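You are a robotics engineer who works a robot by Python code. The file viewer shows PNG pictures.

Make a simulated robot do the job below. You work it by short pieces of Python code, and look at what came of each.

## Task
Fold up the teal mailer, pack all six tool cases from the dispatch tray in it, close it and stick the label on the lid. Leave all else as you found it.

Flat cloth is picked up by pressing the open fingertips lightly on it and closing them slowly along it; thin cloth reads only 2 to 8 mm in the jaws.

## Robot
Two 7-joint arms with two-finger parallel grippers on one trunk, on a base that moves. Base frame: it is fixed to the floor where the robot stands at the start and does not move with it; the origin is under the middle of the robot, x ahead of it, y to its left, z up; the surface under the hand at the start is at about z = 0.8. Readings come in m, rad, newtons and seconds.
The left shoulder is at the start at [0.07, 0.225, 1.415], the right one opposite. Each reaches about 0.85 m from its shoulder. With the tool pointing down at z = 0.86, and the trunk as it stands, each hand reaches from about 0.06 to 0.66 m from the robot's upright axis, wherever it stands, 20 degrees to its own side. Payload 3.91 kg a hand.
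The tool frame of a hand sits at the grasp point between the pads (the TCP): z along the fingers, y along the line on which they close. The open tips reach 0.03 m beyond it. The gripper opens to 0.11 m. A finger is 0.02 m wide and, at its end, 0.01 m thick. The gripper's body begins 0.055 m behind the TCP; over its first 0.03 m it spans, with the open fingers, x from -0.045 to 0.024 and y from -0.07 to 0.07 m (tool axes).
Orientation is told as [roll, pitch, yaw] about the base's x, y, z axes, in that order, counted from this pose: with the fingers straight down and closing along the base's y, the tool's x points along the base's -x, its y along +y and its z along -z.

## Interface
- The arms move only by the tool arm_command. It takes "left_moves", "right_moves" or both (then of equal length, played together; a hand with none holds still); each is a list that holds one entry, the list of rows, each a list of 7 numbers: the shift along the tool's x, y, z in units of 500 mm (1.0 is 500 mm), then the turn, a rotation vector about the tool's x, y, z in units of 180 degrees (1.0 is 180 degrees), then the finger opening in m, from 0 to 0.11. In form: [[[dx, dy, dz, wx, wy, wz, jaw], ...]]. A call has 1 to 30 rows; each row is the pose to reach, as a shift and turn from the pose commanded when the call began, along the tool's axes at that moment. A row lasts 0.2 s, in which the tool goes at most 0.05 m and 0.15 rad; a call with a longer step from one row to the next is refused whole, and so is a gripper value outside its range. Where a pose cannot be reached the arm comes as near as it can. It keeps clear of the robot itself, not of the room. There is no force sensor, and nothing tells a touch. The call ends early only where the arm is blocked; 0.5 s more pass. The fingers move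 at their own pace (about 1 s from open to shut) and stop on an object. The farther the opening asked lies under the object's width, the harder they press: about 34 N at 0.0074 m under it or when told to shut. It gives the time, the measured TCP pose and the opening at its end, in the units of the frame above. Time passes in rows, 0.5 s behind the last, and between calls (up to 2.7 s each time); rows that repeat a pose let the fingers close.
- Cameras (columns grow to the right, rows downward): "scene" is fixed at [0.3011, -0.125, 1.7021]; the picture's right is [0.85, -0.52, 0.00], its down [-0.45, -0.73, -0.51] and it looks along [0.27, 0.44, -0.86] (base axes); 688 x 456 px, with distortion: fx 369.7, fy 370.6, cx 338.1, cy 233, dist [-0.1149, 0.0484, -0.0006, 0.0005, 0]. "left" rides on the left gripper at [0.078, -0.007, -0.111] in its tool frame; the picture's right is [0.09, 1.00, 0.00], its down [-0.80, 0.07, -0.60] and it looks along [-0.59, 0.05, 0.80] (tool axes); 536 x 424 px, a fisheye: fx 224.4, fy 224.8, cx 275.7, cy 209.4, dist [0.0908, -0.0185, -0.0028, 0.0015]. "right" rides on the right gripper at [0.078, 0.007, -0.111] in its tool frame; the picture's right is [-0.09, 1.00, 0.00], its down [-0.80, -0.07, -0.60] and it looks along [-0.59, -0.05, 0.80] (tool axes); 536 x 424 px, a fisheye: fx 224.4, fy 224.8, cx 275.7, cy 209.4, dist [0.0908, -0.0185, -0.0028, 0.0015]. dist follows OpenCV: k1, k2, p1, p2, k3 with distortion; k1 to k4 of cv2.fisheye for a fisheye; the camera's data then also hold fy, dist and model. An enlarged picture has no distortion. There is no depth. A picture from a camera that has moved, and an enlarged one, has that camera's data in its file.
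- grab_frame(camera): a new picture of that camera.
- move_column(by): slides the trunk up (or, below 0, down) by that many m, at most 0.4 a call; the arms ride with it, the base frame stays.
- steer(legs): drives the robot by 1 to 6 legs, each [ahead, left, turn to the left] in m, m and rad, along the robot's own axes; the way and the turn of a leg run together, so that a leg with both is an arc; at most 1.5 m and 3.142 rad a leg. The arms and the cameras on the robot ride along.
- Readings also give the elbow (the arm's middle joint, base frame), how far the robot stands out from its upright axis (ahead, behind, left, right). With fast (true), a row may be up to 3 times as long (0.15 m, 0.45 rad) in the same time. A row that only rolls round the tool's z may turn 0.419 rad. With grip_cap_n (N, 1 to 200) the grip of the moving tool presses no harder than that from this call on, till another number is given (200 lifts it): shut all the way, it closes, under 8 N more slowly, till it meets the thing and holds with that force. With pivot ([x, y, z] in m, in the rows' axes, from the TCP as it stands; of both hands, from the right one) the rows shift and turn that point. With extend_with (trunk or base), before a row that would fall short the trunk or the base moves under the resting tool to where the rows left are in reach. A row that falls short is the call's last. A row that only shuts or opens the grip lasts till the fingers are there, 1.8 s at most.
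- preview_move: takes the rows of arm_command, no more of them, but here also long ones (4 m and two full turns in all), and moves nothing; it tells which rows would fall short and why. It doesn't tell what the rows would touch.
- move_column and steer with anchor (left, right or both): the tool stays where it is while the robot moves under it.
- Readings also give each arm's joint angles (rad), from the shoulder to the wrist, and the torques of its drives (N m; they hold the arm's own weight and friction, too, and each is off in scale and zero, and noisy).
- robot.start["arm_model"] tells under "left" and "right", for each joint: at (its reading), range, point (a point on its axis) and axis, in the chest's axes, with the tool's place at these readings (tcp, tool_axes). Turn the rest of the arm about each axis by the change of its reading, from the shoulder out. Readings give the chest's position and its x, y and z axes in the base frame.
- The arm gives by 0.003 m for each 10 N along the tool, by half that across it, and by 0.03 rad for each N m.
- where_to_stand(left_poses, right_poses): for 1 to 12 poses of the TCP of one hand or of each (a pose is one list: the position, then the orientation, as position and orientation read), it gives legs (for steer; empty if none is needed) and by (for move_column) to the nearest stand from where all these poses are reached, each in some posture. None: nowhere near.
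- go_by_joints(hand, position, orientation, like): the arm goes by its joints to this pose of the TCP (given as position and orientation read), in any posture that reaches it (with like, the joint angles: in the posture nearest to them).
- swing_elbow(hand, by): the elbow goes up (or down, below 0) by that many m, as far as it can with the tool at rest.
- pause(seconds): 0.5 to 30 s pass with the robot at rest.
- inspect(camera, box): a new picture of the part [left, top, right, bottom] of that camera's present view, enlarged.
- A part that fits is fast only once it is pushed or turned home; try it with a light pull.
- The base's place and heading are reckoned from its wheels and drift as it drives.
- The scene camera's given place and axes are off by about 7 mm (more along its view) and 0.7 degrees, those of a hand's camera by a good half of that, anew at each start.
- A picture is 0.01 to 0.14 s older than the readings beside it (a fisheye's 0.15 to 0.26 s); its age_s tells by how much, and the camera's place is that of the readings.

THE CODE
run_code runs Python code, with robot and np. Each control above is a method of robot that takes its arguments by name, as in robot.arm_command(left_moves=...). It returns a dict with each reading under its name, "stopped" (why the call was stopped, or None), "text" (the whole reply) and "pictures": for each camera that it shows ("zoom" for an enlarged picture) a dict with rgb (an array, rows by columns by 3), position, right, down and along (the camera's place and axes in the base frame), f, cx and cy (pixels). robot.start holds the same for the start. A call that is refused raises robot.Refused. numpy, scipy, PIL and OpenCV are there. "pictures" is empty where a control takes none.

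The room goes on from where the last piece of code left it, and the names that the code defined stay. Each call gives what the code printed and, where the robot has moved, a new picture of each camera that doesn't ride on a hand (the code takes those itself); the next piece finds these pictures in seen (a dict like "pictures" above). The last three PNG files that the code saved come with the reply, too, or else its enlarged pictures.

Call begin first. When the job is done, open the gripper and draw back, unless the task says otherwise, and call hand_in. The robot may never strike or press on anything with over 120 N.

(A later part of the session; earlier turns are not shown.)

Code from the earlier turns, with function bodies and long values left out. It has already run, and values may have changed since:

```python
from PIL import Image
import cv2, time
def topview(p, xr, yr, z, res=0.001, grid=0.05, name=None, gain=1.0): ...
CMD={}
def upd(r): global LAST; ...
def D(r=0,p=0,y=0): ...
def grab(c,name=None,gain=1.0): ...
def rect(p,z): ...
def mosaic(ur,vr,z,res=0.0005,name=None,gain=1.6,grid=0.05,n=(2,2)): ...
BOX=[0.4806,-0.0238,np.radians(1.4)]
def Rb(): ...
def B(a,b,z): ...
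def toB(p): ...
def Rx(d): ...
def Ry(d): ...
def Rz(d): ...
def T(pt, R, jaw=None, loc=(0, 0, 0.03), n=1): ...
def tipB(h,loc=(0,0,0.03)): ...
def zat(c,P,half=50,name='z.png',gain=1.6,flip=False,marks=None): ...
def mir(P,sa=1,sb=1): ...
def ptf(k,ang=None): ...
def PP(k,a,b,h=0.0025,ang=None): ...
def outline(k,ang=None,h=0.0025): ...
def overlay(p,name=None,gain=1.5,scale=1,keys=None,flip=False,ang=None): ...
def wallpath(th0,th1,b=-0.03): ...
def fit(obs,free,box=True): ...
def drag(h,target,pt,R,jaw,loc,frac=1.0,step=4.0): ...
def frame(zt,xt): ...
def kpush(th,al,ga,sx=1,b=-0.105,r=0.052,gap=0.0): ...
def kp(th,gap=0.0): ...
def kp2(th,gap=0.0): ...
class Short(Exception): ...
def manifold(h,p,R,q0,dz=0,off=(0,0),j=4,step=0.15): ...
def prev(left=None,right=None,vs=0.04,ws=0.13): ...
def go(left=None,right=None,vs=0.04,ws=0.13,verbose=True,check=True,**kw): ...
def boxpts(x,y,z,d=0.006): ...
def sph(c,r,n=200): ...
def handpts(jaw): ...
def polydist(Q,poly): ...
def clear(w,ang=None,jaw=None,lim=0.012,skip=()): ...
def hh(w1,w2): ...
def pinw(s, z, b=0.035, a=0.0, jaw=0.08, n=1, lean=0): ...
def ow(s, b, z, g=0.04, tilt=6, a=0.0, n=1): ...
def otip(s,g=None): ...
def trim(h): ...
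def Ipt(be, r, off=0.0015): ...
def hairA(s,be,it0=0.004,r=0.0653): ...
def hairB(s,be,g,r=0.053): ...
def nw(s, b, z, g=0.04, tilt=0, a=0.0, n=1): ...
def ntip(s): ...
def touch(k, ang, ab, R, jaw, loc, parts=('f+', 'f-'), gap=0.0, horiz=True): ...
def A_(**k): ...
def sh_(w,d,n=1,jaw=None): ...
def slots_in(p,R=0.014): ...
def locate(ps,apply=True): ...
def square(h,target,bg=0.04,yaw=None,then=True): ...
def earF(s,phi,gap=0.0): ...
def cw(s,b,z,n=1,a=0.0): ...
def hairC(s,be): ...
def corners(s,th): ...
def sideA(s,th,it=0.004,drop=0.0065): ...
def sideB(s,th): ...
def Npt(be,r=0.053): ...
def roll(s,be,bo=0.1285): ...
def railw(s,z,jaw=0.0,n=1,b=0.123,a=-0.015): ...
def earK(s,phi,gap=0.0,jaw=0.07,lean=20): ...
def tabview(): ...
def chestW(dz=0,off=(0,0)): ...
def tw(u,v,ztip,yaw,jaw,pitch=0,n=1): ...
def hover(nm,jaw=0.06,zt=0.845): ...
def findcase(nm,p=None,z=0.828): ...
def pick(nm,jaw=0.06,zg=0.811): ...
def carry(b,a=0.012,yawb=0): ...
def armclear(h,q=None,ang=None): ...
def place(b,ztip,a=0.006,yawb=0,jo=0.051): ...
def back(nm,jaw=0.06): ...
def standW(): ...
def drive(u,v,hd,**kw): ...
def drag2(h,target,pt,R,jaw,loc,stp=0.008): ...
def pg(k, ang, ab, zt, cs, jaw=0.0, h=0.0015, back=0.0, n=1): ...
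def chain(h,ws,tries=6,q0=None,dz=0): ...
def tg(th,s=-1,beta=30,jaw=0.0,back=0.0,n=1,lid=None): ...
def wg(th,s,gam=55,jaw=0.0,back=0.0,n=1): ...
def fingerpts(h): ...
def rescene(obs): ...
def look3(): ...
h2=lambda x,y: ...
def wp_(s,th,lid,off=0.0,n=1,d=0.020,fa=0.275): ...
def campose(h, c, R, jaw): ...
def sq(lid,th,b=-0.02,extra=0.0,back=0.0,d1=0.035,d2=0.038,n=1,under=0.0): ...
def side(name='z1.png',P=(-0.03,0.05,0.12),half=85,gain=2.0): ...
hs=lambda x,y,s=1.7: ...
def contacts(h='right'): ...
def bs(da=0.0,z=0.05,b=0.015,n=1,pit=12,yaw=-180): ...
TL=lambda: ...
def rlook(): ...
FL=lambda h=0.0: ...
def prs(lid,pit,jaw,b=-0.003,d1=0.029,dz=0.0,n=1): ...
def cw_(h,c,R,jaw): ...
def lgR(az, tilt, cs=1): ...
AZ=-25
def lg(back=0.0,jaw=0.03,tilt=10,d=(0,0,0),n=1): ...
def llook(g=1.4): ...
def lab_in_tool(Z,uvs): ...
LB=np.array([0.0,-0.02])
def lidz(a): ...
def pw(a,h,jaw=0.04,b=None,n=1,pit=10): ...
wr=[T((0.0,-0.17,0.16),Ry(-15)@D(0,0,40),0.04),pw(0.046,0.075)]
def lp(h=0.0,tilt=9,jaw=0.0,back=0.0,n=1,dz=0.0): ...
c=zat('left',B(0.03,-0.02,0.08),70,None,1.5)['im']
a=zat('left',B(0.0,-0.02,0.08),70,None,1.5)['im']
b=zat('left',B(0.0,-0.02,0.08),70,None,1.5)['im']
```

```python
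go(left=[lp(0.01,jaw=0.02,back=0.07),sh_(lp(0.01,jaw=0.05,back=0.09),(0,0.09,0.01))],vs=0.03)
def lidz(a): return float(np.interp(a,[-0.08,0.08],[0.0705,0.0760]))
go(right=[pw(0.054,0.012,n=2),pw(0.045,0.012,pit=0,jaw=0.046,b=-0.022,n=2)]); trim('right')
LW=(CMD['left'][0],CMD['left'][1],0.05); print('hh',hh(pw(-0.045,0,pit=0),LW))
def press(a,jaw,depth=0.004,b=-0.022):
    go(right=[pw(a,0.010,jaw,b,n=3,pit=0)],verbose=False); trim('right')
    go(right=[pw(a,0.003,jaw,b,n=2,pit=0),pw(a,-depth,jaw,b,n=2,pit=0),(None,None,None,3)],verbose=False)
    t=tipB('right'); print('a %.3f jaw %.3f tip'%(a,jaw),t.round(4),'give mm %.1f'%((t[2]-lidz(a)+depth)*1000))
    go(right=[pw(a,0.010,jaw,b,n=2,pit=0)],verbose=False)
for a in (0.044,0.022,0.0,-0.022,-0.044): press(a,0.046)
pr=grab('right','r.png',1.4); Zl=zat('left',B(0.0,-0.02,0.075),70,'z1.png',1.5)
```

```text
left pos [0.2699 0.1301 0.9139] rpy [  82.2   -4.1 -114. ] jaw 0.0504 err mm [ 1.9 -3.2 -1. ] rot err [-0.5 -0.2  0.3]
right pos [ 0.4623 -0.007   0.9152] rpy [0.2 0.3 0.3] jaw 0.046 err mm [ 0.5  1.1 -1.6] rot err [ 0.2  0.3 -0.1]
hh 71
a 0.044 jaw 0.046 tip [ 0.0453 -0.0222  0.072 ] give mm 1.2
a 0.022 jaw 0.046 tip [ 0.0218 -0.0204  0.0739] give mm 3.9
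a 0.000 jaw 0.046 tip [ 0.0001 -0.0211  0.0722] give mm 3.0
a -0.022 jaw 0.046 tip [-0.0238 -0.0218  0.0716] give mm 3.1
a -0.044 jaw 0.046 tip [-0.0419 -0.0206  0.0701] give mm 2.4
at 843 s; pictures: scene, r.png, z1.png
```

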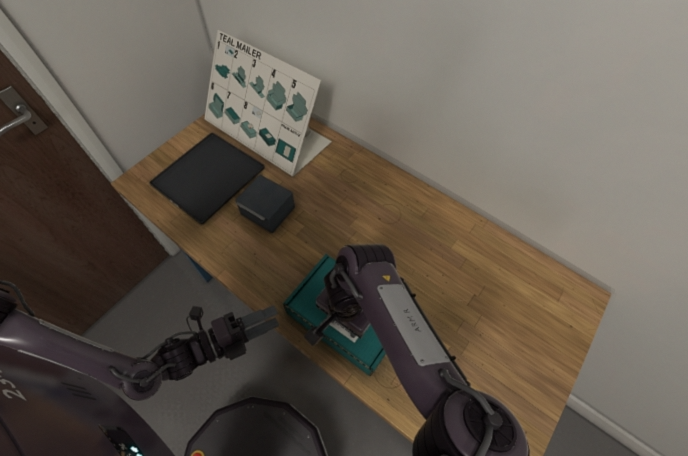

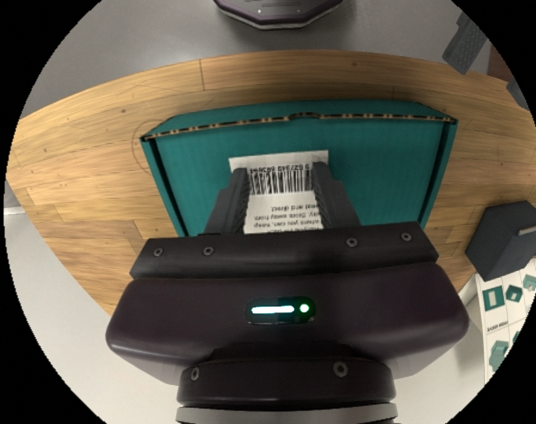

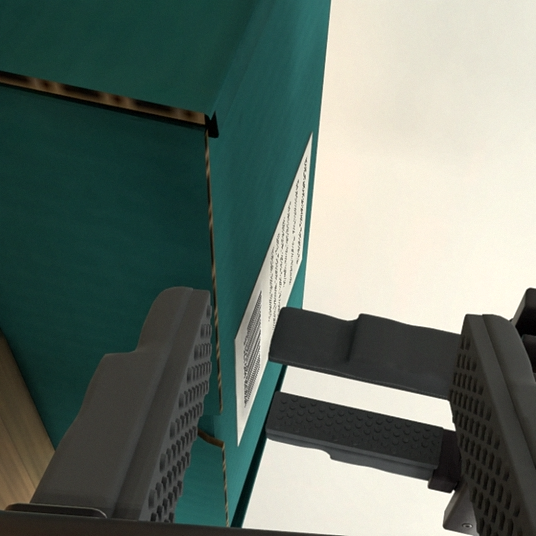

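```python
def lidz(a): return float(np.interp(a,[-0.08,0.08],[0.0690,0.0755]))
go(right=[pw(-0.044,0.015,0.0,-0.022,n=4,pit=0)],verbose=False)
for i,a in enumerate((-0.045,-0.0225,0.0,0.0225,0.045)):
    for b in ((-0.048,-0.022,0.004) if i%2==0 else (0.004,-0.022,-0.048)): press(a,0.0,0.005,b)
go(right=[pw(0.03,0.03,0.04,n=2,pit=0),pw(0.03,0.10,0.08,pit=5)])
pr=grab('right','r.png',1.4); Zl=zat('left',B(0.0,-0.02,0.075),70,'z1.png',1.5)
```

```text
a -0.045 jaw 0.000 tip [-0.0443 -0.0509  0.0713] give mm 5.9
a -0.045 jaw 0.000 tip [-0.045  -0.0221  0.0716] give mm 6.2
a -0.045 jaw 0.000 tip [-0.0432  0.0029  0.0709] give mm 5.5
a -0.022 jaw 0.000 tip [-0.0219  0.0052  0.071 ] give mm 4.7
a -0.022 jaw 0.000 tip [-0.0219 -0.0223  0.072 ] give mm 5.7
a -0.022 jaw 0.000 tip [-0.0229 -0.0478  0.0717] give mm 5.4
a 0.000 jaw 0.000 tip [-0.0005 -0.05    0.0719] give mm 4.7
a 0.000 jaw 0.000 tip [-0.0008 -0.0223  0.0715] give mm 4.3
a 0.000 jaw 0.000 tip [0.0016 0.0054 0.0719] give mm 4.7
a 0.022 jaw 0.000 tip [0.0235 0.0034 0.0724] give mm 4.2
a 0.022 jaw 0.000 tip [ 0.0244 -0.021   0.0719] give mm 3.7
a 0.022 jaw 0.000 tip [ 0.0232 -0.0492  0.0724] give mm 4.2
a 0.045 jaw 0.000 tip [ 0.0444 -0.047   0.0731] give mm 4.0
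a 0.045 jaw 0.000 tip [ 0.0464 -0.0227  0.0732] give mm 4.1
a 0.045 jaw 0.000 tip [0.0458 0.0025 0.0729] give mm 3.8
right pos [ 0.4486 -0.0087  1.0065] rpy [ 0.1 -5.   0.6] jaw 0.0801 err mm [ 4.5 -2.5  3.1] rot err [0.1 0.  0.1]
at 898 s; pictures: scene, r.png, z1.png
```

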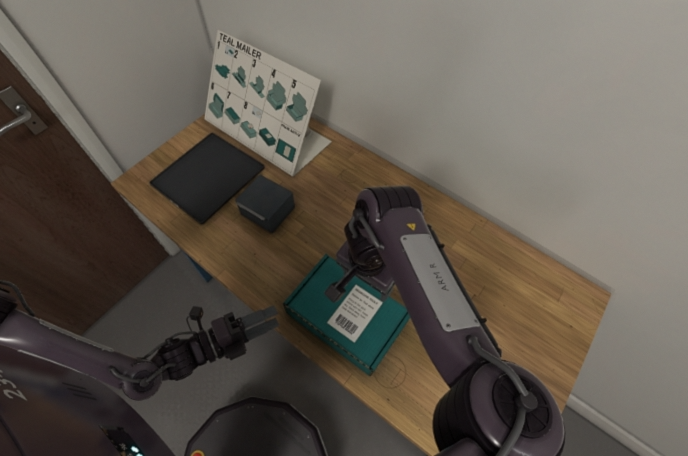

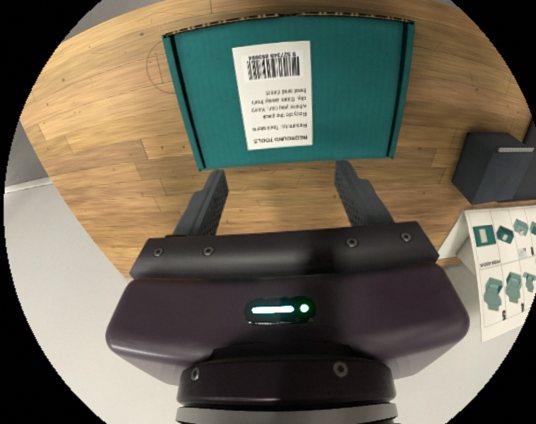

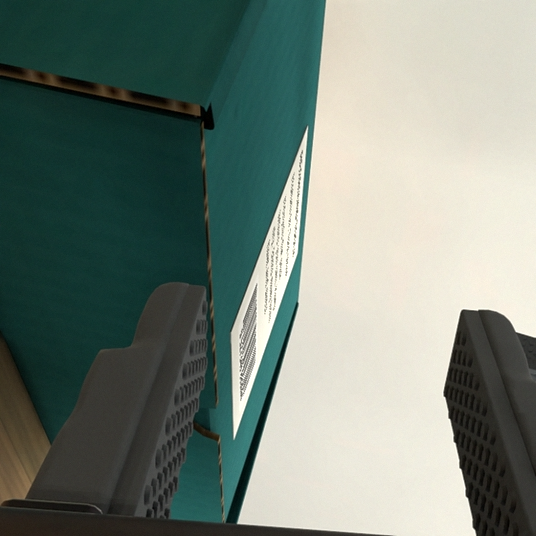

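```python
topview(pr,(BOX[0]-0.12,BOX[0]+0.12),(BOX[1]-0.16,BOX[1]+0.16),0.873,0.0004,0.05,'top.png',1.5)
Zr=zat('right',B(0,0,0.073),140,'r.png',1.5)
go(right=[T((-0.02,-0.16,0.20),Ry(-15)@D(0,0,30),0.08),(np.array([0.27,-0.28,0.98]),Rz(10)@Ry(-40)@D(0,0,20),0.08)],vs=0.035)
Zs=zat('scene',B(0,0,0.05),68,None); Image.fromarray(cv2.resize(np.clip(Zs['rgb']*1.6,0,255).astype(np.uint8),None,fx=2,fy=2,interpolation=cv2.INTER_CUBIC)).save('z1.png')
```

```text
right pos [ 0.2727 -0.2819  0.9827] rpy [-15.4 -37.1  35.5] jaw 0.0801 err mm [ 2.7 -1.9  2.7] rot err [0.4 0.3 0.4]
at 901 s; pictures: scene, top.png, r.png, z1.png
```

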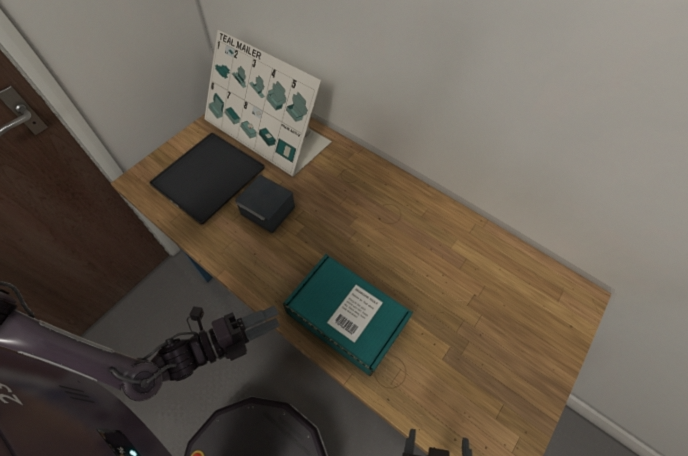

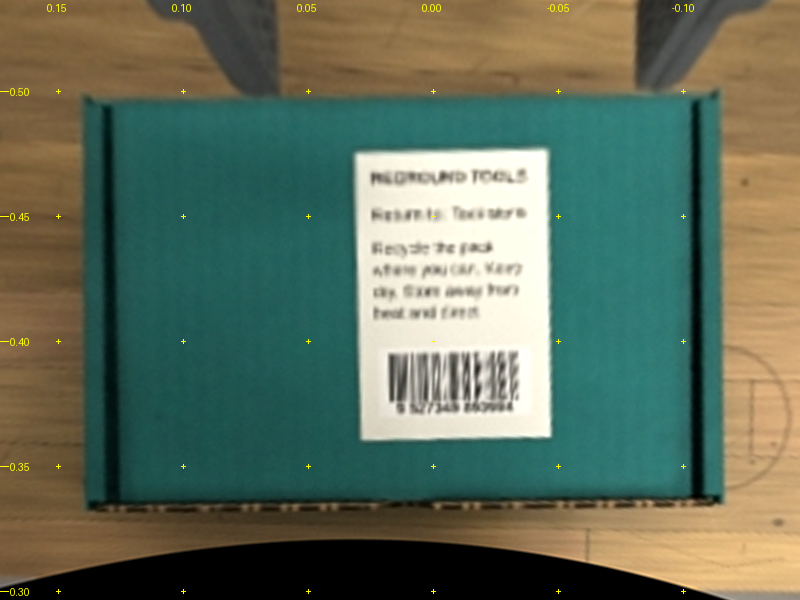

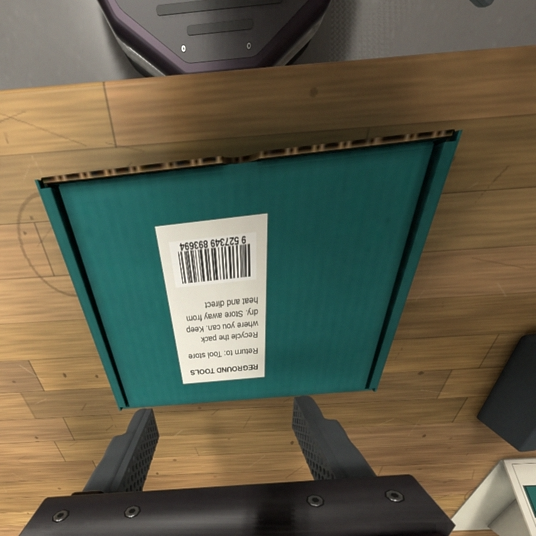

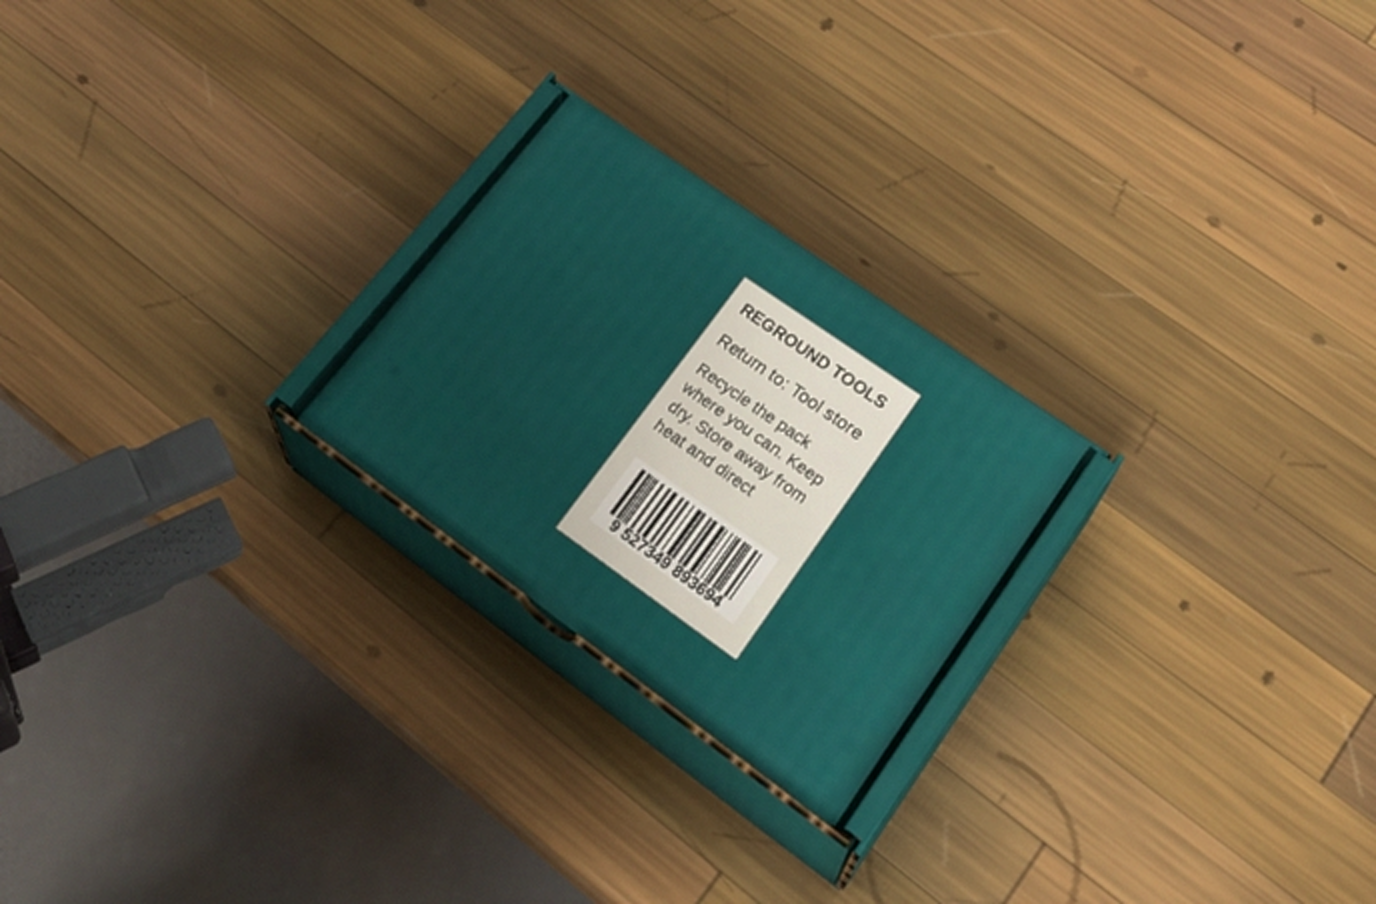

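```python
a=zat('left',B(-0.06,0.03,0.075),70,None,1.6)['im']
upd(robot.pause(seconds=20))
b=zat('left',B(-0.06,0.03,0.075),70,None,1.6)['im']
Image.fromarray(np.hstack([a,b])).save('z1.png')
go(left=[sh_(CMD['left'],(-0.01,0.14,0.08),jaw=0.08)],vs=0.035)
s0=robot.start['pictures']['scene']['rgb']; s1=grab('scene')['rgb']
cr=lambda im:cv2.resize(np.clip(im[20:250,130:350].astype(float)*1.3,0,255).astype(np.uint8),None,fx=3,fy=3,interpolation=cv2.INTER_CUBIC)
Image.fromarray(np.hstack([cr(s0),cr(s1)])).save('z2.png')
```

```text
left pos [0.2562 0.2704 0.9907] rpy [  81.9   -3.7 -114. ] jaw 0.0805 err mm [-0.7 -2.8 -4.2] rot err [ 0.1 -0.1  0.3]
at 923 s; pictures: scene, z1.png, z2.png
```

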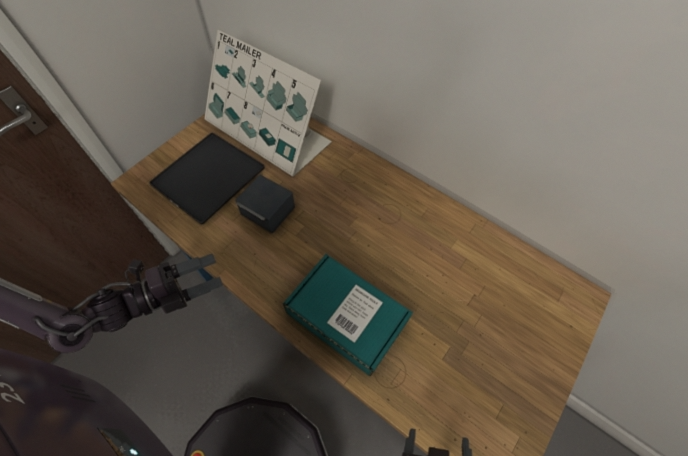

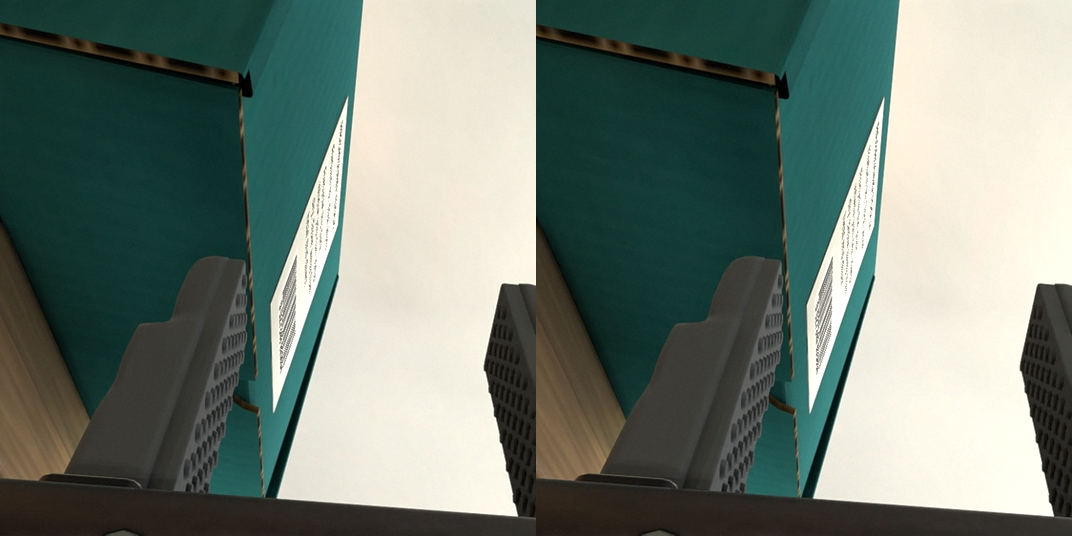

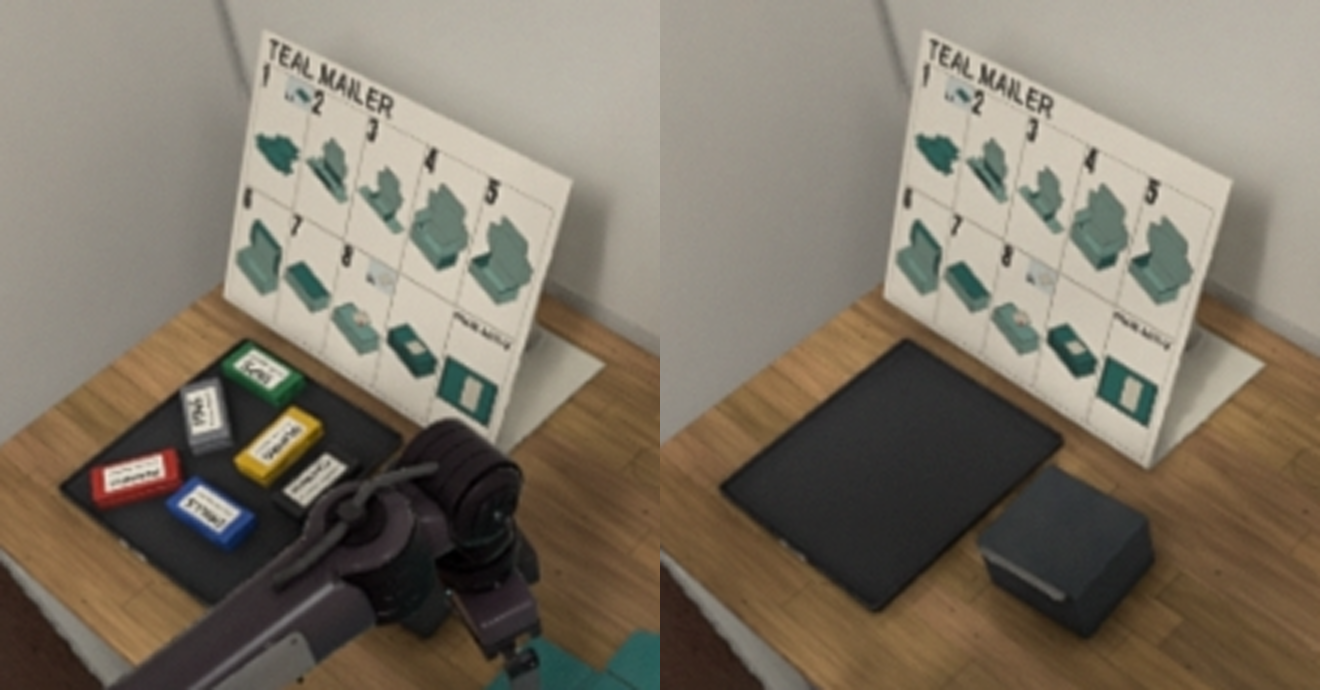

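Request:
hand_in()

```text
Handed in.
```

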